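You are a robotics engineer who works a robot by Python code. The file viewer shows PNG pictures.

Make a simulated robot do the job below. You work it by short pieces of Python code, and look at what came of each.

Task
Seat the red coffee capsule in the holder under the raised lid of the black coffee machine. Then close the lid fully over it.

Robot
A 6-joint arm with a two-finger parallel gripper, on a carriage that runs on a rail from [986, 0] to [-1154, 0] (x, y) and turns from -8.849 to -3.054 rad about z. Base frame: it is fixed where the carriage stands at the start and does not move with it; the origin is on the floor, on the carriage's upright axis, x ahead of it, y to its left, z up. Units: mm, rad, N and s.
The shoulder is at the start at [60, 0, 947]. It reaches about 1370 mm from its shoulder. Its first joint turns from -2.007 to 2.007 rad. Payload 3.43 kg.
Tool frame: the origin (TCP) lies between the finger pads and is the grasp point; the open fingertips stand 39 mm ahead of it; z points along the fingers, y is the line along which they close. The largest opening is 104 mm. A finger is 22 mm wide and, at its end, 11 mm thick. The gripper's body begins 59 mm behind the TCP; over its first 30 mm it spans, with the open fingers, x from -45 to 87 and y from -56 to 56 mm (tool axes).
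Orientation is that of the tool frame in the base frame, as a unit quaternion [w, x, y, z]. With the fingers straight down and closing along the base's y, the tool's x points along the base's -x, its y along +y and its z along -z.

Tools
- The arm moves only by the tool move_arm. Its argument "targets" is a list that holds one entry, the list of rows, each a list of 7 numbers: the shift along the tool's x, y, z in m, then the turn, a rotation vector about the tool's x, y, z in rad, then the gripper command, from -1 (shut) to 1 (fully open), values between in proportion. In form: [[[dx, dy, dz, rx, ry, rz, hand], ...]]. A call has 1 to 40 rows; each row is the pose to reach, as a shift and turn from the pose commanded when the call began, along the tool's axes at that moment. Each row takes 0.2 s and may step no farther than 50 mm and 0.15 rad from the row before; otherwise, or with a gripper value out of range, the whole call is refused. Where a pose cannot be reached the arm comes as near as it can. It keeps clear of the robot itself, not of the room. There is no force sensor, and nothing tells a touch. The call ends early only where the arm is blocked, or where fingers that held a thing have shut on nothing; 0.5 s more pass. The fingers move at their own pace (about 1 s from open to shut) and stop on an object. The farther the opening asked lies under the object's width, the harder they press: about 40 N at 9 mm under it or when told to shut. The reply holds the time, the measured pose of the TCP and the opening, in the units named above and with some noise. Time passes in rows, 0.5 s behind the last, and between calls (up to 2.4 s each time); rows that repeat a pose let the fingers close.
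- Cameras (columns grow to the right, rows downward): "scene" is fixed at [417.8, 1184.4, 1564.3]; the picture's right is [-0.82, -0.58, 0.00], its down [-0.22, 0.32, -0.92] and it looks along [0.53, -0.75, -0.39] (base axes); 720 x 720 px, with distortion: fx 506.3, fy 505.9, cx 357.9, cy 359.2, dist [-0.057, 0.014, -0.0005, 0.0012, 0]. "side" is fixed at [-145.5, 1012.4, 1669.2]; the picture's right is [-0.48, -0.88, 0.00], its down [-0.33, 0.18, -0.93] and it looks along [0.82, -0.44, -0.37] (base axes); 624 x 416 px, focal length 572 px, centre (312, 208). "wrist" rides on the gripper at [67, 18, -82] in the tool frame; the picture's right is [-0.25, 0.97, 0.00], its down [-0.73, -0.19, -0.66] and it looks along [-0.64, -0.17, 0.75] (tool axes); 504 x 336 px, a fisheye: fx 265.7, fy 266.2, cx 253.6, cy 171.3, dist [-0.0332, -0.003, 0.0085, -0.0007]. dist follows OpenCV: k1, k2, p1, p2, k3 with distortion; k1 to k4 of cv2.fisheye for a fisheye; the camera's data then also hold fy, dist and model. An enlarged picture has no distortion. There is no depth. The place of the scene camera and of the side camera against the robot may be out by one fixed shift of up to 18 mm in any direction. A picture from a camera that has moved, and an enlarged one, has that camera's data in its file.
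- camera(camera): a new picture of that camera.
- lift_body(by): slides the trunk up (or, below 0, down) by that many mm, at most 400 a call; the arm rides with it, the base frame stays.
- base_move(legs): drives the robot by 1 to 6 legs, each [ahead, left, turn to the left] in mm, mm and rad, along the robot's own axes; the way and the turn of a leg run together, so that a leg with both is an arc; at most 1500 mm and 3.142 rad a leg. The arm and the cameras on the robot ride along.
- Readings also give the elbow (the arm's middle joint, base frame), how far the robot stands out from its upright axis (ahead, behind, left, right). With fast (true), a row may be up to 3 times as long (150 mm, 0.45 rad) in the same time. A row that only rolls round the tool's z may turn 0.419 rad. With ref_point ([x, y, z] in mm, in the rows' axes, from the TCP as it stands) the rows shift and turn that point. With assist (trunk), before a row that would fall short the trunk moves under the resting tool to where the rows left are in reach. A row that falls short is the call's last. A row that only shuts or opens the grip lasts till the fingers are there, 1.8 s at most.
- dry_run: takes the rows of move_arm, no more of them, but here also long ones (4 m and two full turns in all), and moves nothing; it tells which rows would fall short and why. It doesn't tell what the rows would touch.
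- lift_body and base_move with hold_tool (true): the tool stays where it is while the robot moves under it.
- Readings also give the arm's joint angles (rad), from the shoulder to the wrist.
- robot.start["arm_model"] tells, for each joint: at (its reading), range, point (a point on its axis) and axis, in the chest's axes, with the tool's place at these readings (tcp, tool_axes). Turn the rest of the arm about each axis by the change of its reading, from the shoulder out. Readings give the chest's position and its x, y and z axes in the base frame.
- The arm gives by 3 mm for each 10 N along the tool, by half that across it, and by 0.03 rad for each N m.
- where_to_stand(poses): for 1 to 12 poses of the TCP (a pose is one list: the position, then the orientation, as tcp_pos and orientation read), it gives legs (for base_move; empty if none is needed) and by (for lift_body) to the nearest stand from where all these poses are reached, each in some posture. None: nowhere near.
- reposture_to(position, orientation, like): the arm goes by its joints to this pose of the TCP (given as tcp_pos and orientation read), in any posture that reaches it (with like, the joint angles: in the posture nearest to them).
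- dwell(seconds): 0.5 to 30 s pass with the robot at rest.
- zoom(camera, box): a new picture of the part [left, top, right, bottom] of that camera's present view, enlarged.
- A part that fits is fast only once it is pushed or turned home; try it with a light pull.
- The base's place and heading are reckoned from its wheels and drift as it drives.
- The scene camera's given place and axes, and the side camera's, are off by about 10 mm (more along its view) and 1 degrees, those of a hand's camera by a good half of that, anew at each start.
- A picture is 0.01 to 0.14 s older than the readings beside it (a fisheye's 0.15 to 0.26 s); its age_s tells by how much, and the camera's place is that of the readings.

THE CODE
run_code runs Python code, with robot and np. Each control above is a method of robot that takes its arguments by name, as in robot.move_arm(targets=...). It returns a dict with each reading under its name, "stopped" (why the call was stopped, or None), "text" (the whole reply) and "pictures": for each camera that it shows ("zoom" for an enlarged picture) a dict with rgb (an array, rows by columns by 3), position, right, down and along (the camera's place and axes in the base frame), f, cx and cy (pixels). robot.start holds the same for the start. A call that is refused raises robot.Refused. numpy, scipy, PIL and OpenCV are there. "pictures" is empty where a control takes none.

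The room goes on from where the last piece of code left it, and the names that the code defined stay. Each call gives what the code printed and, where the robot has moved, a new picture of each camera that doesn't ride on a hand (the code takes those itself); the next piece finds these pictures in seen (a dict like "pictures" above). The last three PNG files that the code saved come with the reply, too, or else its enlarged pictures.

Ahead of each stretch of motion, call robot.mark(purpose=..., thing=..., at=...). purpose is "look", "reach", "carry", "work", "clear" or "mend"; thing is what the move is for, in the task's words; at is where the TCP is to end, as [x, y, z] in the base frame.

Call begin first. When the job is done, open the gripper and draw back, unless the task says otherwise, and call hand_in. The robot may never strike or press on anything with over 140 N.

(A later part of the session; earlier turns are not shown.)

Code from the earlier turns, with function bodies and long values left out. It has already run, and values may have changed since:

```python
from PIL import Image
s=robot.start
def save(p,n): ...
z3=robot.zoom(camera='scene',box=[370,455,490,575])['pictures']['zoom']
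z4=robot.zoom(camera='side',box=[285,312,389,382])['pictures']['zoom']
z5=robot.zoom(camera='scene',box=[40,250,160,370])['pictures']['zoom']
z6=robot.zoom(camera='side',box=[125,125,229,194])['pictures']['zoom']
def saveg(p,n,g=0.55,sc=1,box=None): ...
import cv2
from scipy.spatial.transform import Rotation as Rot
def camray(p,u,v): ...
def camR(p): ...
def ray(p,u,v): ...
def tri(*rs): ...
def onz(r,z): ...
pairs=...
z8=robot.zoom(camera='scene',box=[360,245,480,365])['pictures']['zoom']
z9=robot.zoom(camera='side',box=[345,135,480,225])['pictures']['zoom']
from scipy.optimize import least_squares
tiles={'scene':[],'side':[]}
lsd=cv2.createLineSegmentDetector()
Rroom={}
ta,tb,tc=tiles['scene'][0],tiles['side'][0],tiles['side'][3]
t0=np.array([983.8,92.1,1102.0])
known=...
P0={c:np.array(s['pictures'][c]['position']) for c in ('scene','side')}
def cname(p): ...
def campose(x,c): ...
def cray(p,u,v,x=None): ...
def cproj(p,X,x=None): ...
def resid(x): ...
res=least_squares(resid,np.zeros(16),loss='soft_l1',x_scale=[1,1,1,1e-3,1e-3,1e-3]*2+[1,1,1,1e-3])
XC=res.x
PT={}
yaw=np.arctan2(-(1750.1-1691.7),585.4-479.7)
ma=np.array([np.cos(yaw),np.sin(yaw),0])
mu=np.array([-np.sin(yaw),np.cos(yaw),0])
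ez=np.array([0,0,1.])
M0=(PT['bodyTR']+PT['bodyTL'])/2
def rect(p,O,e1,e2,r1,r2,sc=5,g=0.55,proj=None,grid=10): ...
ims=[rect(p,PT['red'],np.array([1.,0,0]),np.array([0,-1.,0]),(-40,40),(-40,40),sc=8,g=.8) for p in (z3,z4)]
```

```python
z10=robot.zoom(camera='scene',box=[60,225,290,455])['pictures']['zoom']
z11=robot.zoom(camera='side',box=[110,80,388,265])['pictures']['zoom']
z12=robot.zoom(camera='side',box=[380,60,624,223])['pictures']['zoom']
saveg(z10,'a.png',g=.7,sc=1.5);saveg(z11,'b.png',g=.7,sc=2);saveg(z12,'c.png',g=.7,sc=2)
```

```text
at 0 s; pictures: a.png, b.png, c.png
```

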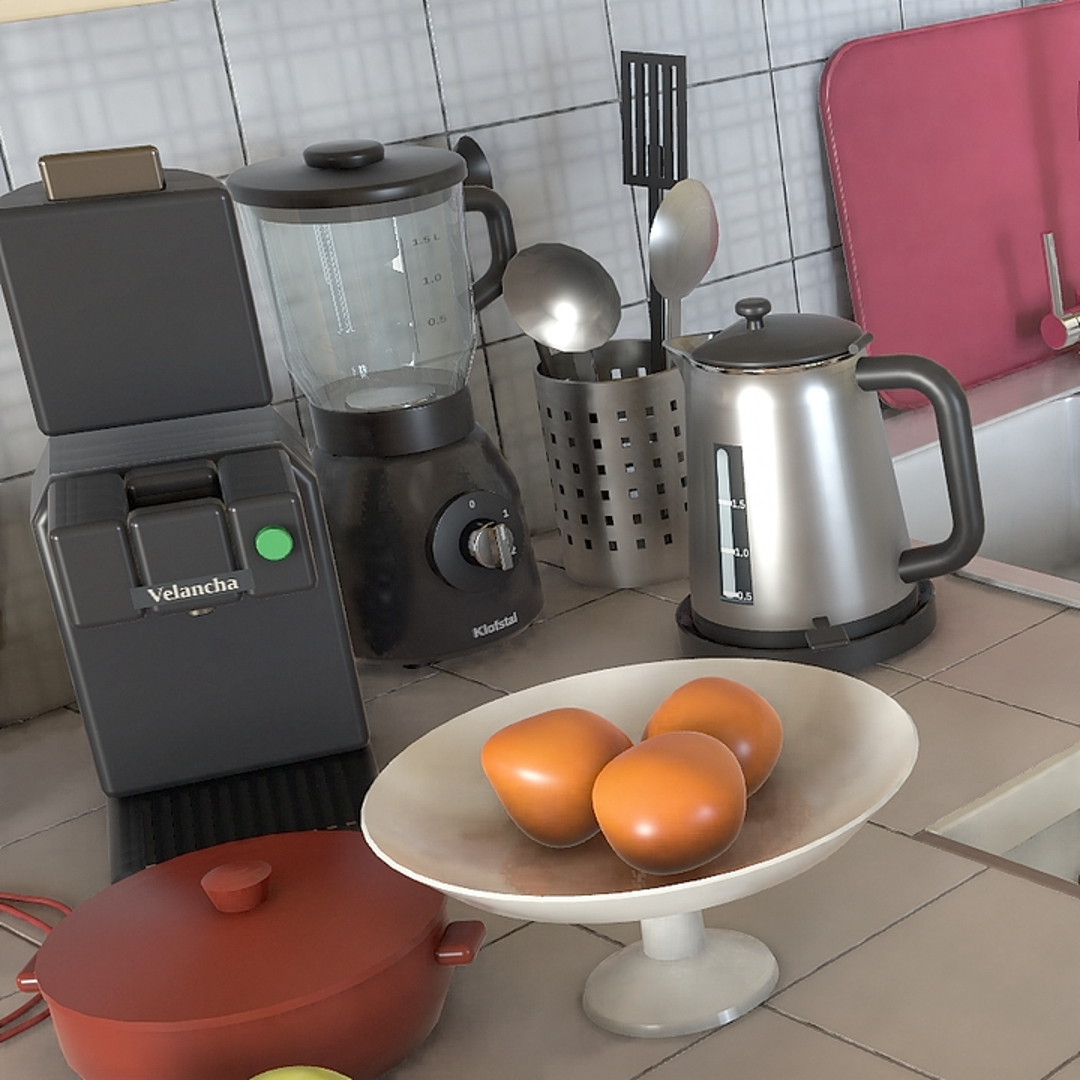

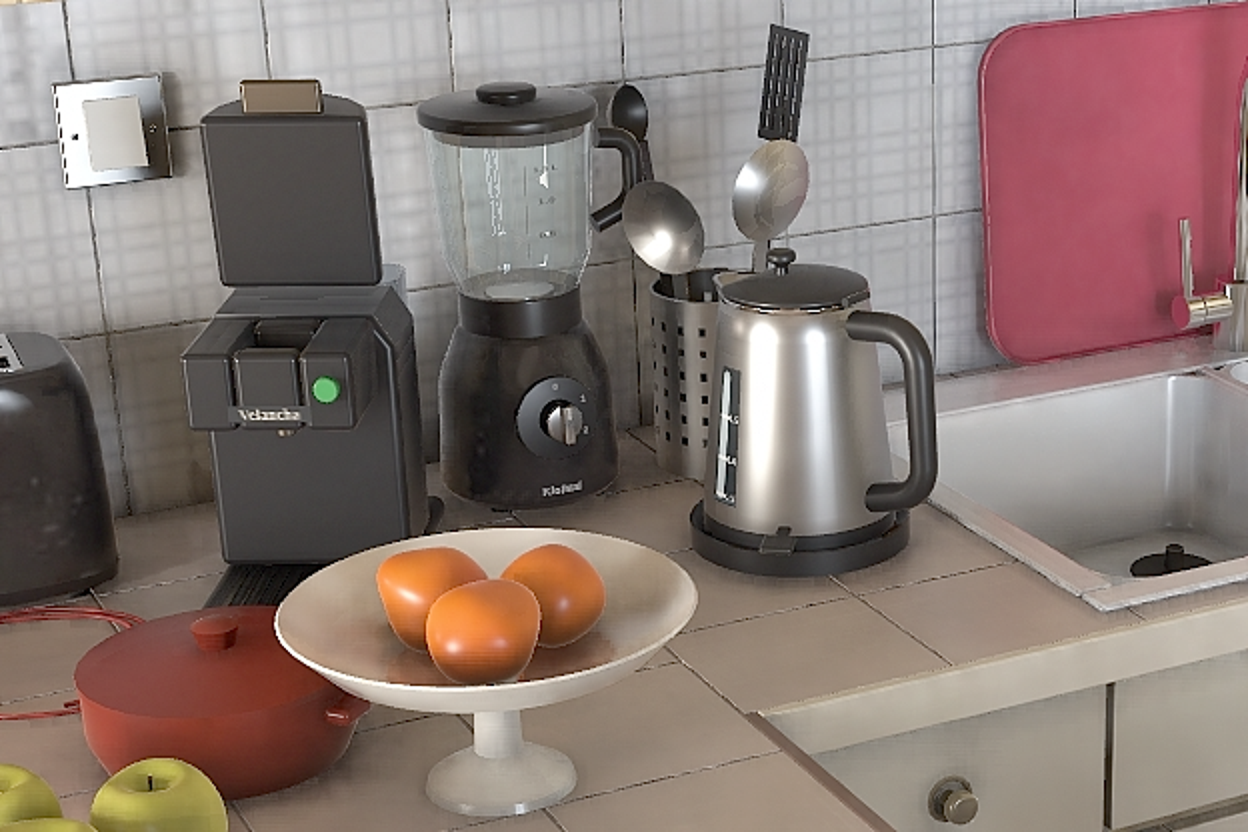

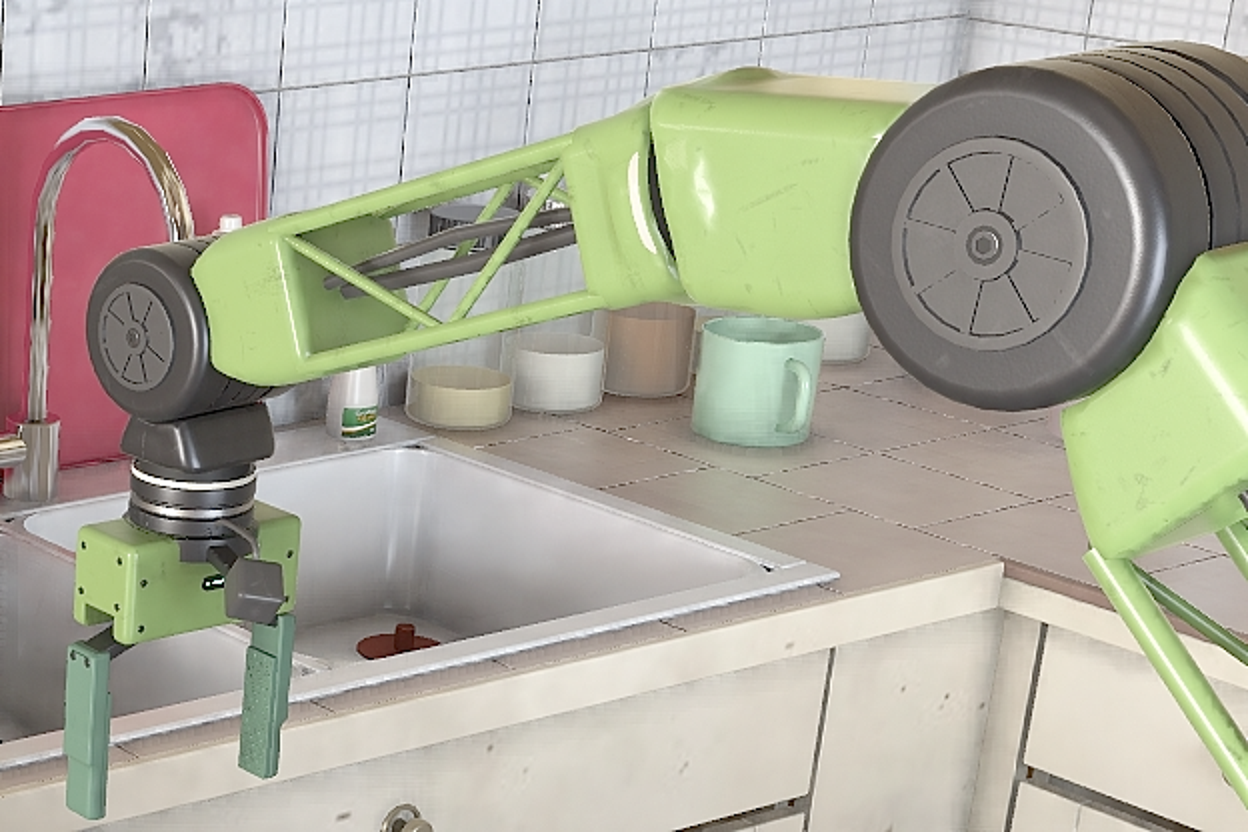

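```python
pp={'blenderknob':((343,148),(506,89)),'kettleknob':((753,304),(781,253)),'orange1':((668,801),(483,632)),'orange2':((713,738),(552,596)),'potknob':((236,876),(214,625)),'bowlfoot':((680,980),(502,778)),'spatTL':((621,51),(770,24)),'ladle':((562,297),(663,227)),'spoon':((684,238),(771,189)),'corner':((915,838),(746,715))}
for k,(a,b) in pp.items():
    X,e=tri(cray(z10,a[0]/1.5,a[1]/1.5),cray(z11,b[0]/2,b[1]/2));PT[k]=X;print(k,X,np.array(e))
X,e=tri(cray(z8,479/1.5,59/1.5),cray(z12,133/2,337/2));print('j5 cap',X,e)
q=(X-campose(XC,'side')[0])@campose(XC,'side')[1];print('j5 radius',86/2/z12['f']*q[2])
X,e=tri(cray(z8,754/1.5,504/1.5),cray(z9,779/2,379/2));print('cam box',X,e)
q=(PT['blenderknob']-campose(XC,'side')[0])@campose(XC,'side')[1];print('blender radius',90/2/z11['f']*q[2])
am=s['arm_model'];JP=np.array(am['point']);JA=np.array(am['axis']);Q0=np.array(am['at']);RNG=np.array(am['range'])
IDX=[0,1,3,4,5,6]
def fk(q,chest):
    R=np.eye(3);t=np.array(chest,float);fr={}
    for i in IDX:
        a=JA[i]/np.linalg.norm(JA[i]);Ri=Rot.from_rotvec(a*(q[i]-Q0[i])).as_matrix()
        fr[i]=(R@JP[i]+t,R@a)
        t=t+R@(JP[i]-Ri@JP[i]);R=R@Ri
    return R@np.array(am['tcp'])+t,R@np.diag([-1.,1,-1]),fr
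def ik(p,R,chest,q0):
    q=np.array(q0,float).copy()
    for it in range(100):
        pc,Rc,fr=fk(q,chest)
        e=np.r_[(p-pc)/300,Rot.from_matrix(R@Rc.T).as_rotvec()]
        if np.linalg.norm(e)<1e-5:break
        J=np.array([np.r_[np.cross(fr[i][1],pc-fr[i][0])/300,fr[i][1]] for i in IDX]).T
        d=np.linalg.solve(J.T@J+1e-4*np.eye(6),J.T@e);d*=min(1,0.3/np.abs(d).max());q[IDX]+=d
    return q,np.linalg.norm(e)
def toolR(yaw_,tilt,roll=0):
    # roll 0: camera on top
    y_,t_=np.radians([yaw_,tilt]);h=np.array([np.cos(y_),np.sin(y_),0])
    z=np.sin(t_)*h-np.cos(t_)*ez;x=np.cos(t_)*h+np.sin(t_)*ez
    return np.array([x,np.cross(z,x),z]).T@Rot.from_rotvec([0,0,np.radians(roll)]).as_matrix()
H=M0-58*ma-1.5*mu+1124.5*ez;print('holder',H)
np.set_printoptions(precision=2,suppress=True,linewidth=160)
for bx in (450,650,850):
  for yw in (-29,-10,0,15):
    R=toolR(yw,45,180);p=H+12*ez-R[:,2]*33
    q,e=ik(p,R,[bx,0,947.5],Q0);print(bx,yw,q,round(e,4),fk(q,[bx,0,947.5])[2][5][0])
```

```text
blenderknob [1860.5  302.7 1248.2] [0.3 0.3]
kettleknob [1642.8  160.7 1140.5] [0.1 0.1]
orange1 [1295.2  543.9 1026. ] [0.5 0.5]
orange2 [1333.6  482.3 1024.7] [1. 1.]
potknob [1468.3  673.5  993. ] [0.1 0.1]
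bowlfoot [1331.7  526.4  902.1] [0. 0.]
spatTL [1892.8   45.4 1273. ] [0.1 0.1]
ladle [1808.4  190.6 1129. ] [0. 0.]
spoon [1774.9  105.  1158. ] [0.2 0.2]
corner [1342.2  341.9  900.7] [0.5 0.5]
j5 cap [ 978.4  140.6 1317.2] [0.06313298494691329, 0.06313298494709581]
j5 radius 42.357395290889286
cam box [ 907.   113.3 1202. ] [0.644662814224835, 0.6446628142251134]
blender radius 73.99873610125498
holder [1669.4  559.3 1124.5]
450 -29 [-0.57  1.13  0.    0.35 -0.64  1.28  1.12] 0.329 [1435.63  592.7  1283.14]
450 -10 [-0.54  1.19  0.    0.19 -0.49  1.16  0.75] 0.207 [1454.66  564.34 1294.41]
450 0 [-0.52  1.21  0.    0.13 -0.37  1.12  0.55] 0.1505 [1464.72  542.41 1301.31]
450 15 [-0.48  1.2   0.    0.13 -0.17  1.04  0.24] 0.0977 [1483.38  505.18 1305.72]
650 -29 [-0.67  0.9   0.    0.83 -0.78  1.18  1.4 ] 0.0 [1516.4   644.13 1311.43]
650 -10 [-0.64  0.8   0.    1.05 -0.76  0.85  1.2 ] 0.0 [1497.13  589.69 1311.44]
650 0 [-0.62  0.77  0.    1.12 -0.7   0.69  1.04] 0.0 [1494.47  559.32 1311.44]
650 15 [-0.58  0.73  0.    1.2  -0.47  0.5   0.65] 0.0 [1500.43  514.04 1311.44]
850 -29 [-0.82  0.64  0.    1.38 -0.89  1.08  1.75] 0.0 [1516.4   644.13 1311.43]
850 -10 [-0.79  0.57  0.    1.53 -0.96  0.79  1.58] 0.0 [1497.12  589.7  1311.43]
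850 0 [-0.76  0.54  0.    1.59 -0.98  0.63  1.47] 0.0 [1494.47  559.32 1311.43]
850 15 [-0.72  0.51  0.    1.66 -0.92  0.4   1.22] 0.0 [1500.43  514.04 1311.43]
at 0 s; pictures: none, as the robot has not moved
```

```python
def q2R(q): return Rot.from_quat([q[1],q[2],q[3],q[0]]).as_matrix()
def R2q(R):
    q=Rot.from_matrix(R).as_quat();return [q[3],q[0],q[1],q[2]]
cmdP=np.array([984.0,92.1,1102.0]);cmdR=np.diag([-1.,1,-1]);cmdW=104.
def hand(w): return float(np.clip(w/52.-1,-1,1))
def mkrows(path):
    rows=[];pp_,pr=cmdP,cmdR;ms=0;mr=0
    for p,R,w in path:
        ms=max(ms,np.linalg.norm(p-pp_));mr=max(mr,Rot.from_matrix(pr.T@R).magnitude());pp_,pr=p,R
        rows.append([float(v) for v in np.r_[cmdR.T@(p-cmdP)/1000,Rot.from_matrix(cmdR.T@R).as_rotvec(),hand(w)]])
    print('rows',len(rows),'max step',round(ms,1),round(mr,3))
    return rows
def go(path):
    global cmdP,cmdR,cmdW,last
    r=robot.move_arm(targets=[mkrows(path)]);last=r
    cmdP,cmdR,cmdW=path[-1]
    print(r['text']);print('err',np.array(r['tcp_pos'])-cmdP,Rot.from_matrix(q2R(r['orientation'])@cmdR.T).as_rotvec().round(4).tolist())
    return r
def ease(n,a=0.25):
    t=np.arange(1,n+1)/n;v=1/(1-a)
    return np.where(t<a,v*t*t/(2*a),np.where(t>1-a,1-v*(1-t)**2/(2*a),v*(t-a/2)))
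def bez(P,t):
    P=[np.array(p,float) for p in P]
    while len(P)>1:P=[(1-t)*a+t*b for a,b in zip(P[:-1],P[1:])]
    return P[0]
CAP=np.array([692.5,475.0,924.5])
Rg=toolR(-120,45);G=np.array([-4.5,0,33.])
hov=CAP+55*ez-Rg@G
dR=Rot.from_matrix(cmdR.T@Rg).as_rotvec()
path=[(bez([cmdP,hov+np.array([40,-50,80]),hov],t),cmdR@Rot.from_rotvec(dR*t).as_matrix(),104+(60-104)*min(1,t*1.3)) for t in ease(19)]
q=Q0
for p,R,w in path[::3]:
    q,e=ik(p,R,[0,0,947.5],q);print(p,q,fk(q,[0,0,947.5])[2][3][0])
print(robot.dry_run(targets=[mkrows(path)])['text'])
```

```text
[ 980.44   97.26 1101.76] [-0.11  0.7   0.    1.25 -0.    1.2   0.1 ] [ 539.47   50.93 1443.18]
[ 929.75  170.72 1097.33] [-0.2   0.67  0.    1.32 -0.04  1.24  0.1 ] [ 517.56   93.93 1457.41]
[ 848.5   287.88 1084.88] [-0.37  0.67  0.    1.38 -0.08  1.35  0.08] [ 491.16  167.6  1461.51]
[ 783.31  381.04 1066.57] [-0.52  0.7   0.    1.38 -0.12  1.48  0.01] [ 477.57  236.37 1445.45]
[ 735.96  447.58 1042.58] [-0.63  0.76  0.    1.35 -0.16  1.61 -0.1 ] [ 471.55  297.42 1416.92]
[ 708.79  484.48 1016.37] [-0.7   0.82  0.    1.33 -0.21  1.71 -0.23] [ 470.06  342.73 1386.33]
[ 702.58  492.45 1006.02] [-0.72  0.84  0.    1.32 -0.24  1.73 -0.28] [ 470.32  356.24 1375.18]
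rows 19 max step 49.1 0.09
would fall short: row 8, 9, 10, 11, 12, 13, 14, 15, 16, 17, 18, 19 (row 8: the arm would meet the robot's body; short by 43.0 mm and 0.087 rad; no clear posture reaches the last pose from here; with assist the robot looks for a place from which the rows are in reach)
at 0 s; pictures: scene, side
```

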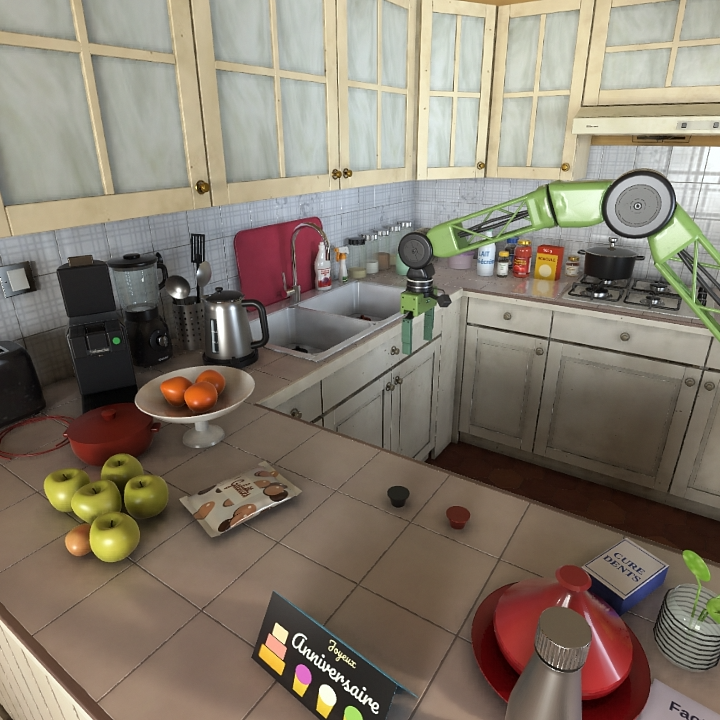

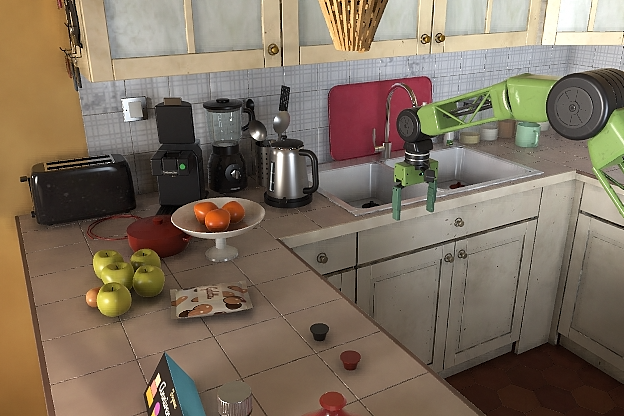

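```python
def pose(p,R): return [float(v) for v in list(p)+R2q(R)]
Rm=toolR(-29,45)
for nm,ps in (('pick',[pose(hov,Rg),pose(CAP-Rg@G,Rg)]),('place',[pose(H+12*ez-Rm@G,Rm),pose(H+50*ez-Rm@G,Rm)]),('both',[pose(CAP-Rg@G,Rg),pose(H+12*ez-Rm@G,Rm)])):
    print(nm,robot.where_to_stand(poses=ps)['text'])
for nm,p,R in (('left',np.array([700,480,1100.]),cmdR),('right',np.array([700,-480,1100.]),cmdR),('leftfar',np.array([900,480,1100.]),cmdR),('near',np.array([600,92,1100.]),cmdR),('rot',cmdP,Rg)):
    d=Rot.from_matrix(cmdR.T@R).as_rotvec()
    print(nm,robot.dry_run(targets=[mkrows([(cmdP+(p-cmdP)*t,cmdR@Rot.from_rotvec(d*t).as_matrix(),104) for t in np.arange(1,21)/20])])['text'])
```

```text
pick legs: [[74.6, 0.0, 0.0], [0.0, 0.0, 0.524]]
by: 0.0
place legs: [[982.5, 0.4, 0.0], [0.0, 0.0, -0.262]]
by: 0.0
both legs: [[824.6, 0.3, 0.0], [0.0, 0.0, 0.524]]
by: 100.0
rows 20 max step 24.0 0
left would fall short: row 11, 12, 13, 14, 15, 16, 17, 18, 19, 20 (row 11: the arm would meet the robot's body; short by 7.0 mm and 0.0 rad; no clear posture reaches the last pose from here; with assist the robot looks for a place from which the rows are in reach)
rows 20 max step 31.9 0
right would fall short: row 14, 15, 16, 17, 18, 19, 20 (row 14: the arm would meet the robot's body; short by 24.0 mm and 0.0 rad; no clear posture reaches the last pose from here; with assist the robot looks for a place from which the rows are in reach)
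rows 20 max step 19.8 0
leftfar would fall short: row 13, 14, 15, 16, 17, 18, 19, 20 (row 13: the arm would meet the robot's body; short by 6.0 mm and 0.0 rad; no clear posture reaches the last pose from here; with assist the robot looks for a place from which the rows are in reach)
rows 20 max step 19.2 0
near every row is in reach
rows 20 max step 0 0.064
rot every row is in reach
at 0 s; pictures: scene, side
```

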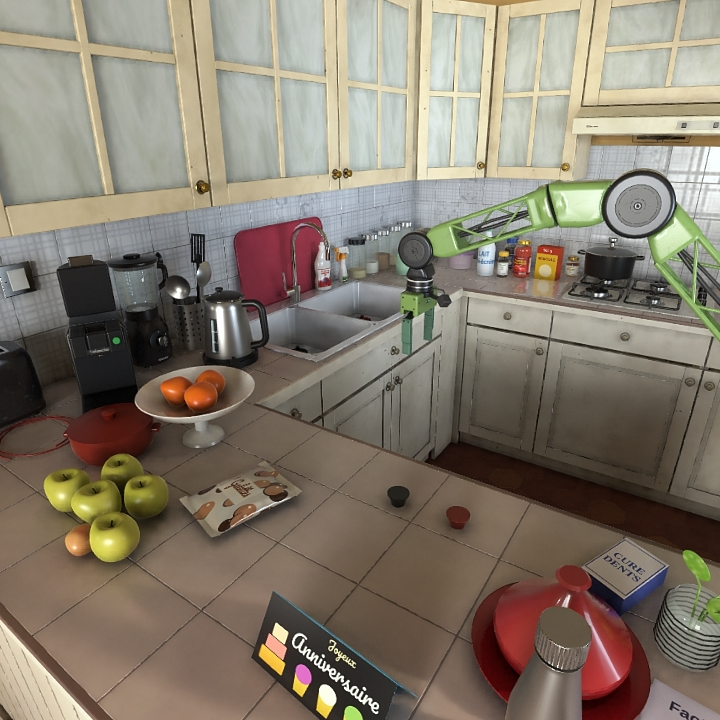

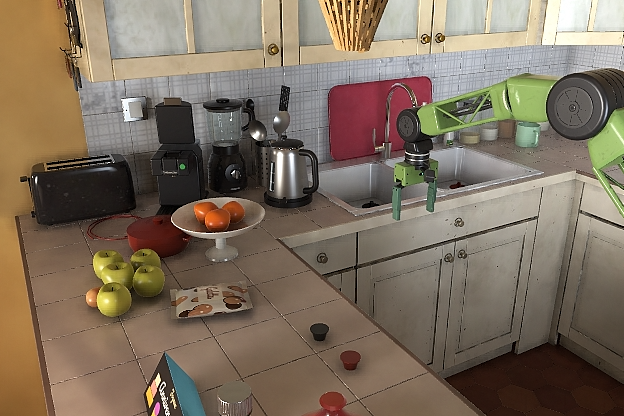

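```python
robot.mark(purpose='reach',thing='red coffee capsule',at=[float(v) for v in CAP-Rg@G])
r=robot.base_move(legs=[[0,0,0.46]]);last=r
print(r['text'])
obs=[]
def snap(name):
    p=robot.camera(camera='wrist')['pictures']['wrist'];p['tcp']=np.array(last['tcp_pos']);p['R']=q2R(last['orientation']);obs.append(p)
    saveg(p,name,g=.75,sc=2.5);print(len(obs)-1,p['position'],p['along']);return p
w1=snap('a.png')
```

```text
time: 1.8
tcp_pos: [842.1, 518.7, 1101.2]
orientation: [-0.001, -0.228, 0.974, 0.0]
grip_width: 104.1
joint angles: [-0.099, 0.707, 0.0, 1.237, -0.002, 1.196, 0.099]
elbow: [462.0, 283.0, 1441.2]
trunk travel left (down, up): [-562.0, 428.0]
robot x, y, heading: [0.8, 2.7, 0.459]
stands out: [1150.0, 1300.0, 734.0, 660.0]
chest position: [0.1, -1.5, 947.5]
chest axes: [[0.8963, 0.4433, 0.0], [-0.4433, 0.8963, 0.0], [0.0, 0.0, 1.0]]
0 [ 774.1  504.6 1183.6] [ 0.64  0.13 -0.75]
at 2 s; pictures: scene, side, a.png
```

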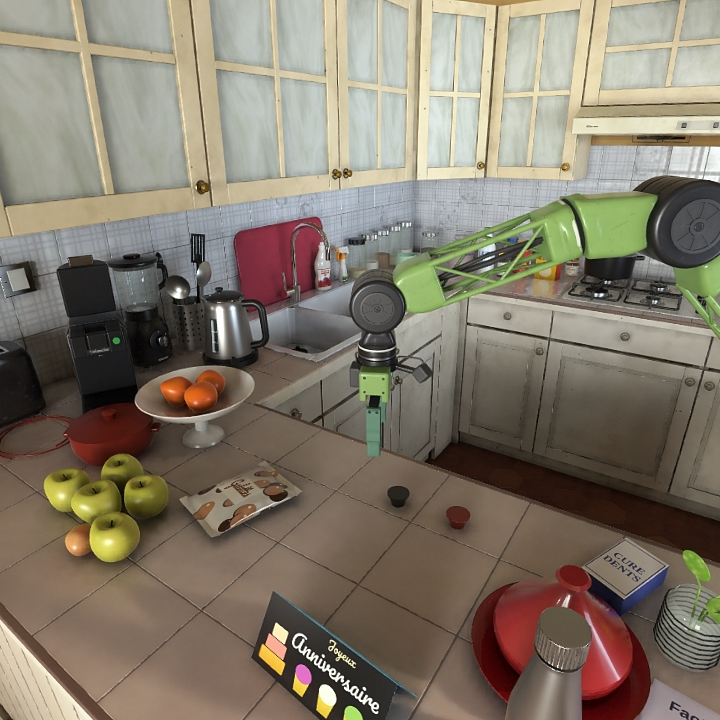

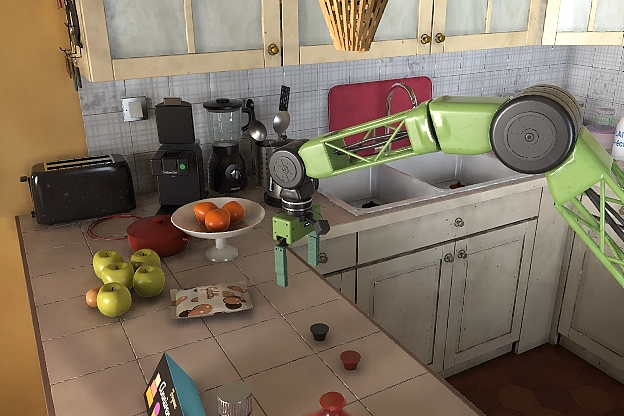

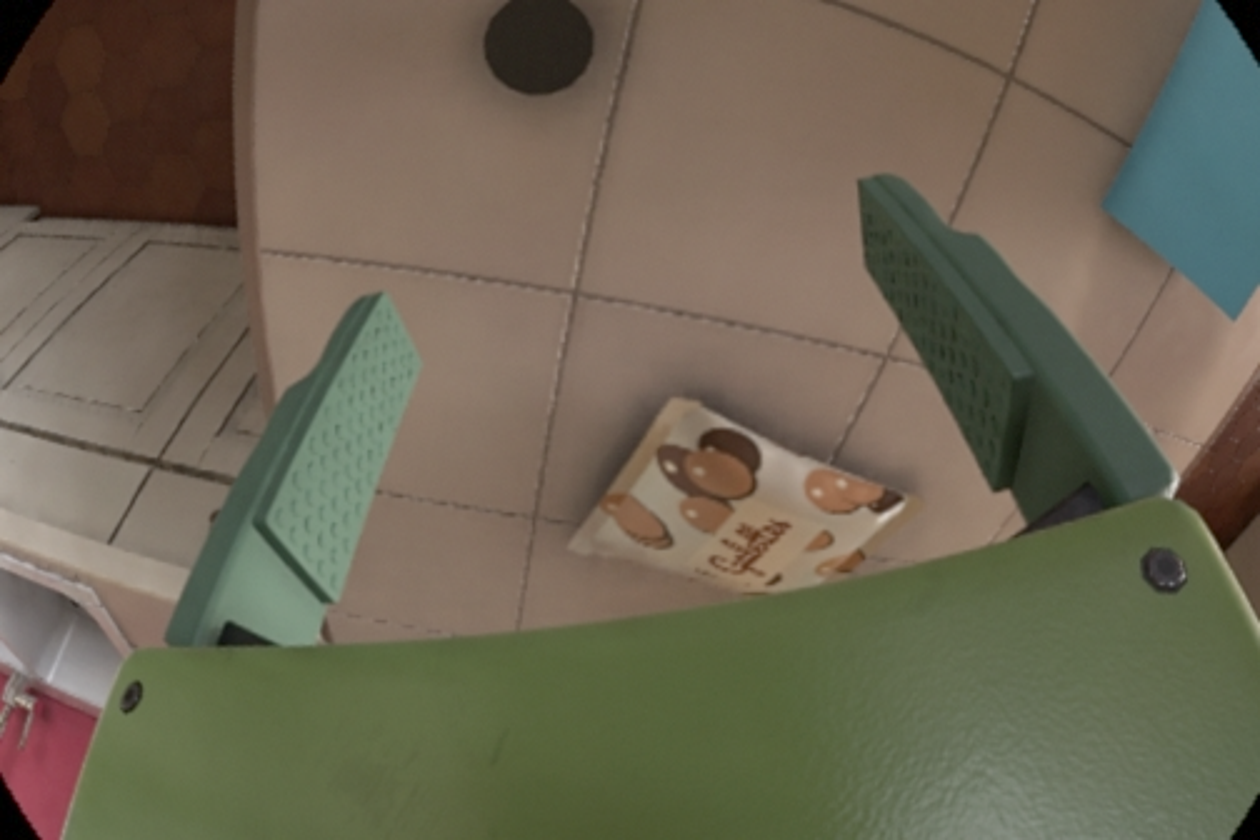

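```python
def zoomat(c,X,half=None):
    p=s['pictures'][c];o,R=campose(XC,c);q=(np.array(X)-o)@R;x,y=q[0]/q[2],q[1]/q[2]
    if c=='scene':
        r2=x*x+y*y;k=1-0.057*r2+0.014*r2*r2;x*=k;y*=k;h=half or 60;hv=h
    else: h=half or 52;hv=int(round(h*2/3))
    u,v=int(p['cx']+p['f']*x),int(p['cy']+p['f']*y)
    return robot.zoom(camera=c,box=[max(0,u-h),v-hv,max(0,u-h)+2*h,v+hv])['pictures']['zoom']
def wzoom(box):
    p=robot.zoom(camera='wrist',box=box)['pictures']['zoom'];p['tcp']=np.array(last['tcp_pos']);p['R']=q2R(last['orientation']);return p
def fingerlines(P,R,w,tip=39):
    L=[]
    for sg in (-1,1):
        c=[np.array([x,sg*(w/2+y),tip]) for x,y in ((-11,0),(11,0),(11,11),(-11,11))]
        for i in range(4):
            L.append((P+R@c[i],P+R@c[(i+1)%4]));L.append((P+R@c[i],P+R@(c[i]-[0,0,15])))
    return L
def overlay(p,L,g=.7,sc=1.5,proj=None,col=(255,255,0)):
    im=cv2.resize((255*(np.asarray(p['rgb'])/255.)**g).astype('uint8'),None,fx=sc,fy=sc,interpolation=cv2.INTER_CUBIC)
    for a,b in L:
        uv=(proj or cproj)(p,np.array([a,b]))*sc
        cv2.line(im,tuple(int(v*16) for v in uv[0]),tuple(int(v*16) for v in uv[1]),col,1,cv2.LINE_AA,4)
    return im
P,R=np.array(last['tcp_pos']),q2R(last['orientation'])
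g1=zoomat('scene',P+20*ez);g2=zoomat('side',P+20*ez,66)
Image.fromarray(overlay(g1,fingerlines(P,R,104))).save('a.png');Image.fromarray(overlay(g2,fingerlines(P,R,104),sc=2)).save('b.png')
wz1=wzoom([80,0,440,240]);saveg(wz1,'c.png',g=.75,sc=2);print({a:b for a,b in wz1.items() if a!='rgb'})
```

```text
{'position': array([ 774.1,  504.6, 1183.6]), 'right': array([-0.2 ,  0.98, -0.  ]), 'down': array([0.74, 0.15, 0.66]), 'along': array([ 0.64,  0.13, -0.75]), 'f': 242.8, 'cx': 237.5, 'cy': 333.9, 'age_s': 0.165, 'tcp': array([ 842.1,  518.7, 1101.2]), 'R': array([[-0.9 , -0.44, -0.  ],
       [-0.44,  0.9 , -0.  ],
       [ 0.  ,  0.  , -1.  ]])}
at 2 s; pictures: a.png, b.png, c.png
```

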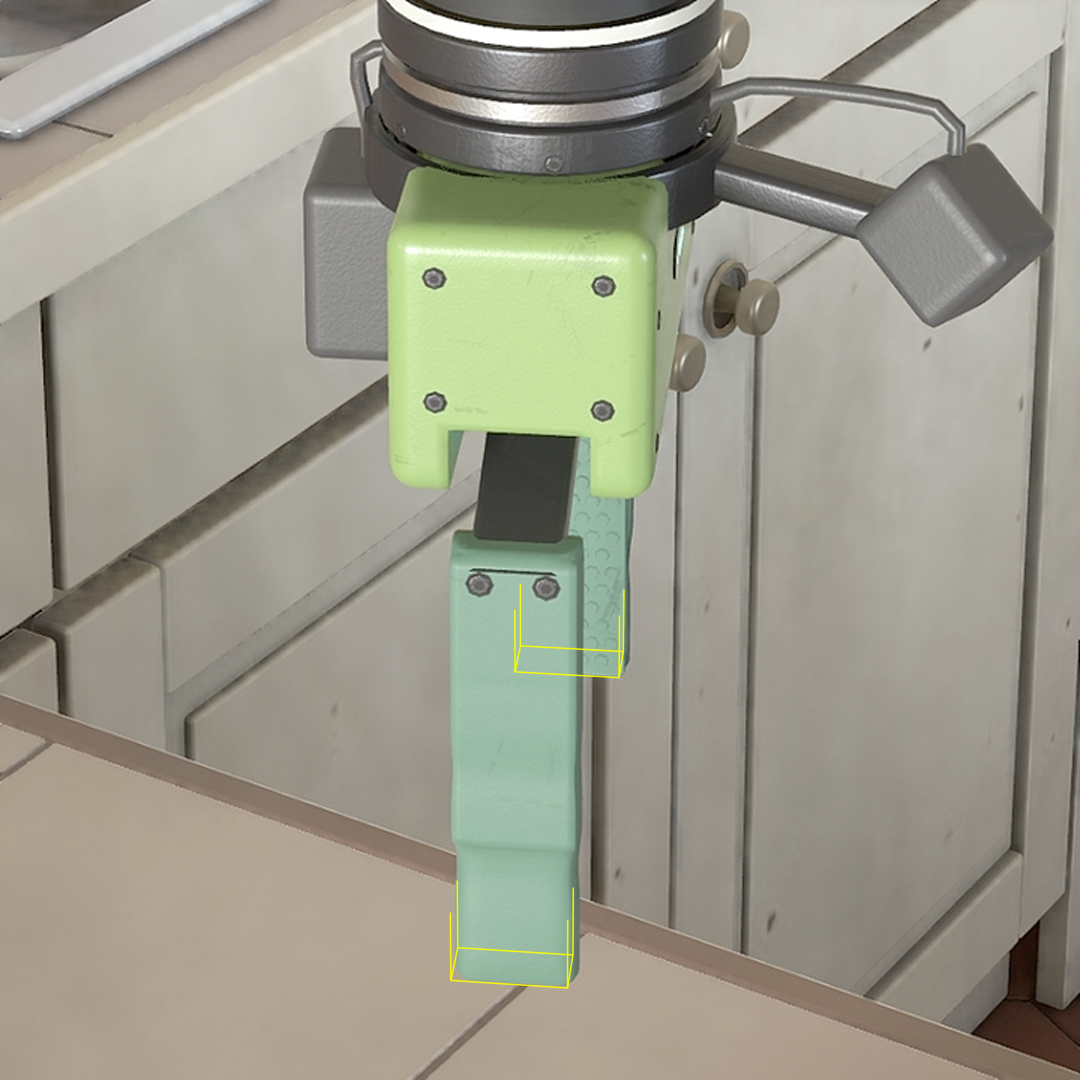

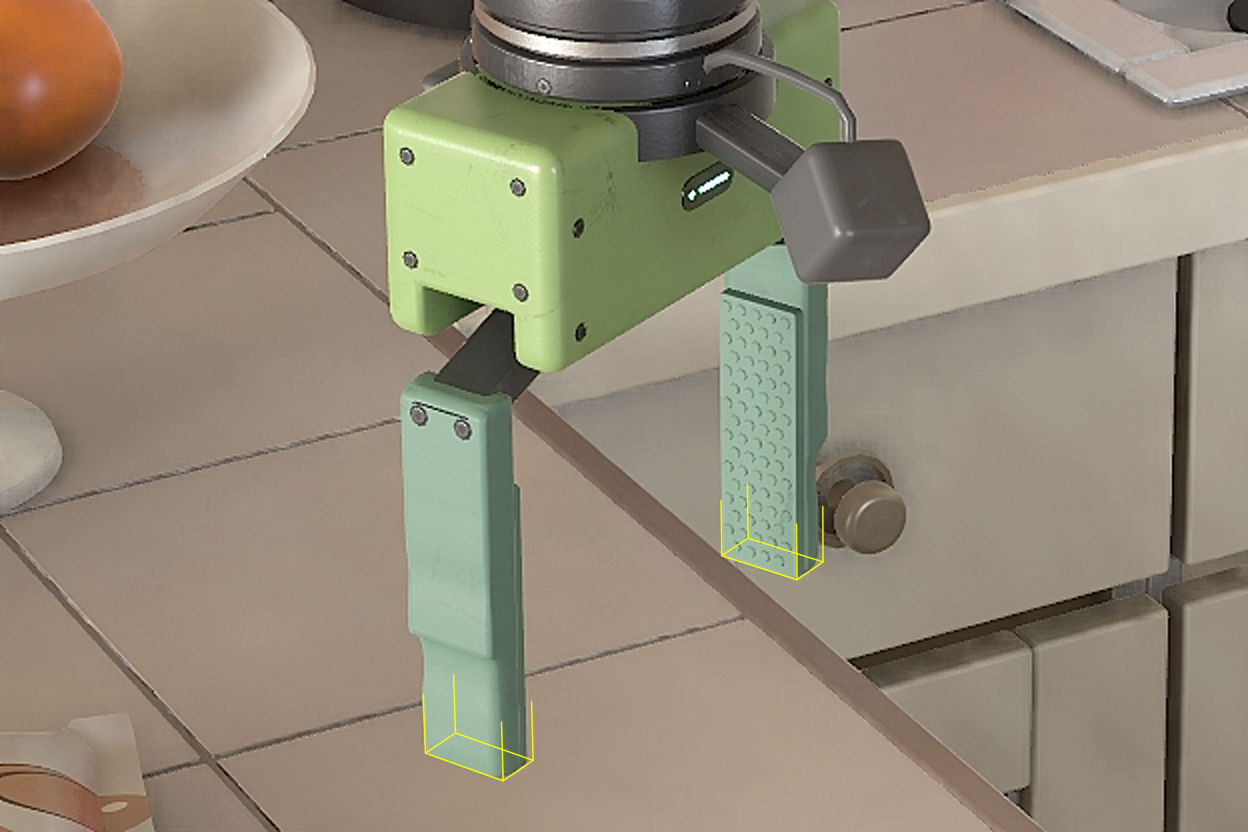

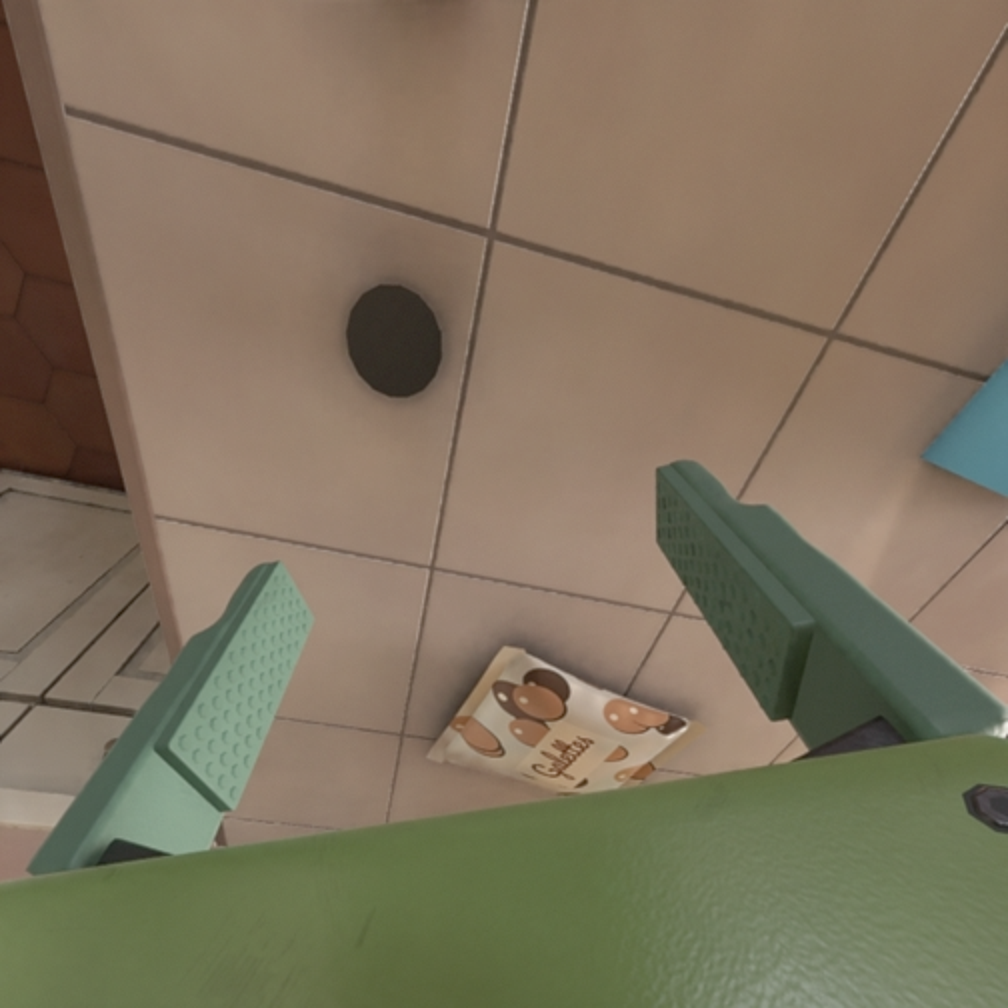

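```python
cmdP=np.array([842.0,518.7,1101.7]);cmdR=Rot.from_rotvec([0,0,0.4595]).as_matrix()@np.diag([-1.,1,-1])
hov=CAP+45*ez-Rg@G
dR=Rot.from_matrix(cmdR.T@Rg).as_rotvec()
path=[(bez([cmdP,hov+np.array([15,5,60]),hov],t),cmdR@Rot.from_rotvec(dR*t).as_matrix(),104+(60-104)*min(1,t*1.3)) for t in ease(10)]
d=robot.dry_run(targets=[mkrows(path)])['text'];print(d)
if d.startswith('every'):
    go(path)
    P,R=np.array(last['tcp_pos']),q2R(last['orientation'])
    g3=zoomat('scene',P-35*ez);g4=zoomat('side',P-35*ez,66)
    Image.fromarray(overlay(g3,fingerlines(P,R,last['grip_width']))).save('a.png');Image.fromarray(overlay(g4,fingerlines(P,R,last['grip_width']),sc=2)).save('b.png')
    wz2=wzoom([160,30,340,210]);saveg(wz2,'c.png',g=.75,sc=2)
```

```text
rows 10 max step 29.8 0.13
every row is in reach
rows 10 max step 29.8 0.13
time: 4.3
tcp_pos: [702.0, 494.2, 997.1]
orientation: [-0.333, -0.461, 0.8, -0.192]
grip_width: 60.4
joint angles: [-0.23, 0.827, 0.0, 1.368, -0.251, 1.696, -0.29]
elbow: [468.0, 373.4, 1380.0]
joints allow a turn about the tool's z of: [3.142, -2.618]
trunk travel left (down, up): [-562.0, 428.0]
robot x, y, heading: [0.7, 2.6, 0.46]
stands out: [1150.0, 1300.0, 735.0, 660.0]
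chest position: [-0.1, -1.7, 947.5]
chest axes: [[0.8961, 0.4439, 0.0001], [-0.4439, 0.8961, 0.0], [-0.0001, 0.0, 1.0]]
err [-0.58  1.75  1.08] [-0.0032, 0.0016, -0.0016]
at 4 s; pictures: scene, side, a.png, b.png, c.png
```

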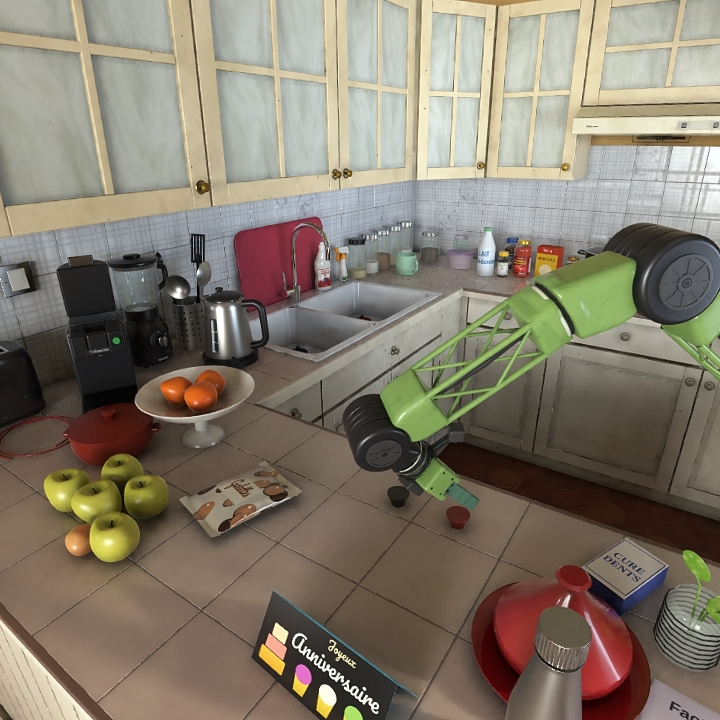

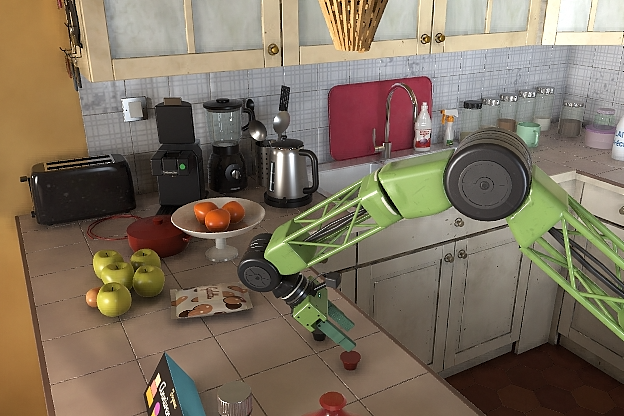

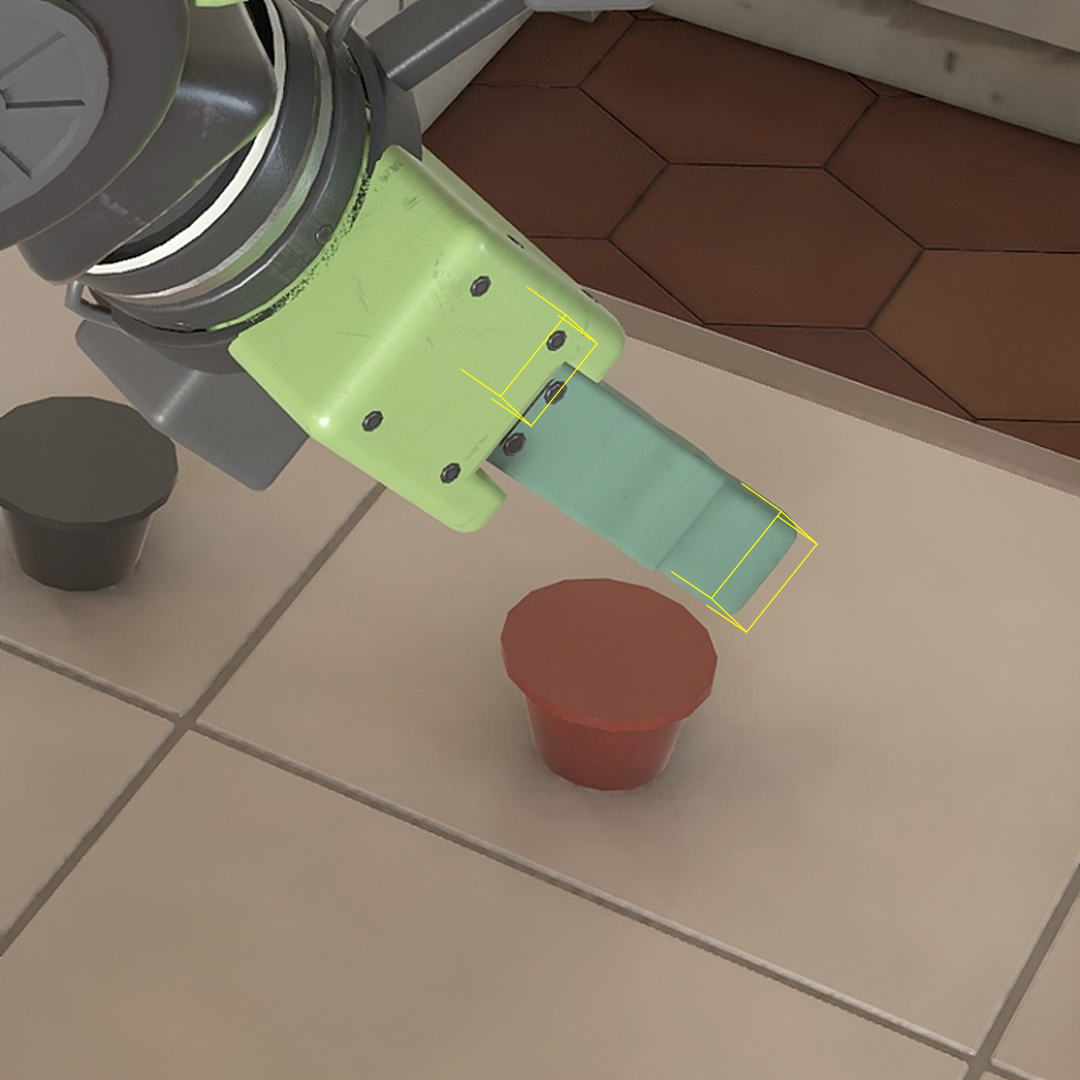

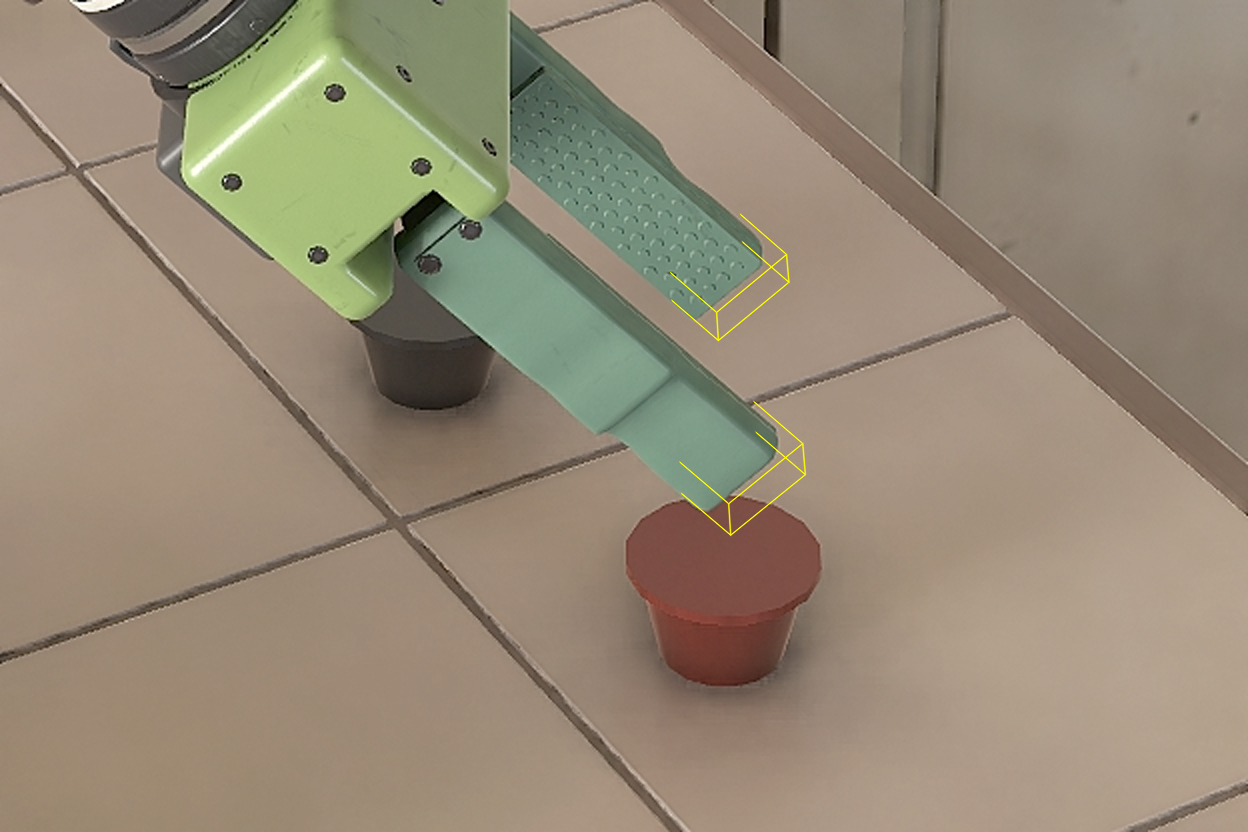

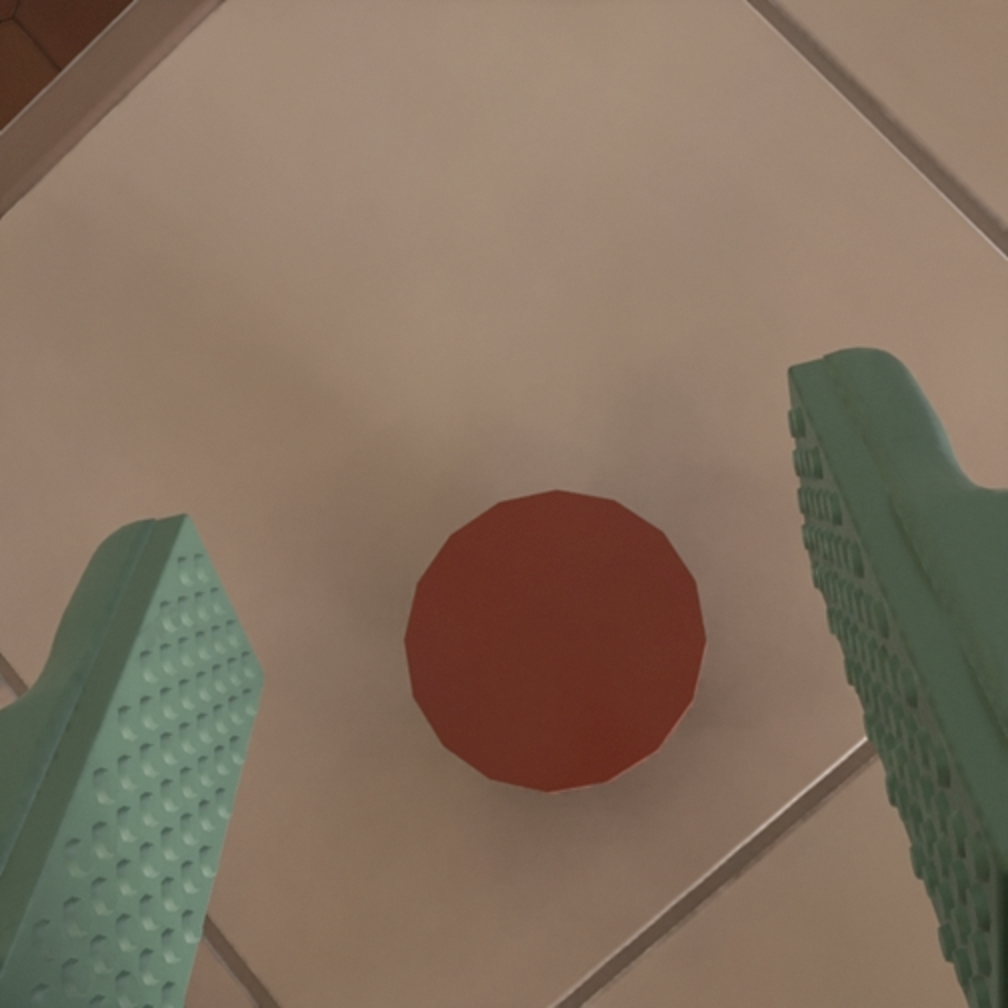

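```python
P1,R1=wz1['tcp'],wz1['R'];P2,R2=wz2['tcp'],wz2['R']
print('pose1')
for a,b in (((434,279),(406,156)),((603,286),(517,187)),((435,402),(410,259)),((602,411),(520,292)),((479,584),(418,414)),((546,587),(462,429))):
    X,e=tri(cray(g1,a[0]/1.5,a[1]/1.5),cray(g2,b[0]/2,b[1]/2));print(R1.T@(X-P1),round(e[0],2))
print('pose2')
for a,b in (((373,421),(232,182)),((480,286),(335,92)),((450,473),(318,255)),((556,340),(421,166)),((513,443),(429,264)),((555,391),(470,229))):
    X,e=tri(cray(g3,a[0]/1.5,a[1]/1.5),cray(g4,b[0]/2,b[1]/2));print(R2.T@(X-P2),round(e[0],2))
for p,u,v in ((g2,211/2,760/2),(g2,745/2,617/2),(g2,-2/2,520/2),(g3,186/1.5,723/1.5),(g4,399/2,520/2),(g4,76/2,169/2),(g3,982/1.5,1059/1.5)):
    print(onz(cray(p,u,v),900))
for p in (wz1,wz2): print(p['R'].T@(p['position']-p['tcp']),(p['R'].T@camR(p)).round(4).tolist())
print(robot.camera(camera='wrist').keys())
```

```text
pose1
[ -13.3    59.37 -104.95] 0.01
[  16.57   59.17 -104.94] 0.03
[-13.36  59.17 -80.56] 0.02
[ 16.53  59.08 -80.34] 0.0
[ -4.47  69.21 -49.69] 0.01
[  7.56  69.12 -49.55] 0.16
pose2
[ -14.22   58.97 -104.  ] 0.06
[  15.74   58.71 -103.97] 0.02
[-14.41  58.71 -79.39] 0.08
[ 15.7   58.7  -79.51] 0.06
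[ -5.47  46.78 -56.46] 0.17
[  6.7   46.95 -56.58] 0.18
[1109.6   516.82  900.  ]
[1109.93  344.03  900.  ]
[1278.78  515.4   900.  ]
[767.6  516.75 900.  ]
[768.85 516.07 900.  ]
[939.21 516.84 900.  ]
[596.62 515.41 900.  ]
[ 67.35  17.58 -82.26] [[-0.2536, -0.7275, -0.6374], [0.9673, -0.1905, -0.1674], [0.0003, -0.6591, 0.7521]]
[ 67.02  18.17 -81.82] [[-0.2523, -0.7279, -0.6375], [0.9676, -0.1896, -0.1666], [0.0004, -0.6588, 0.7521]]
dict_keys(['stopped', 'text', 'taken', 'pictures'])
at 4 s; pictures: none, as the robot has not moved
```

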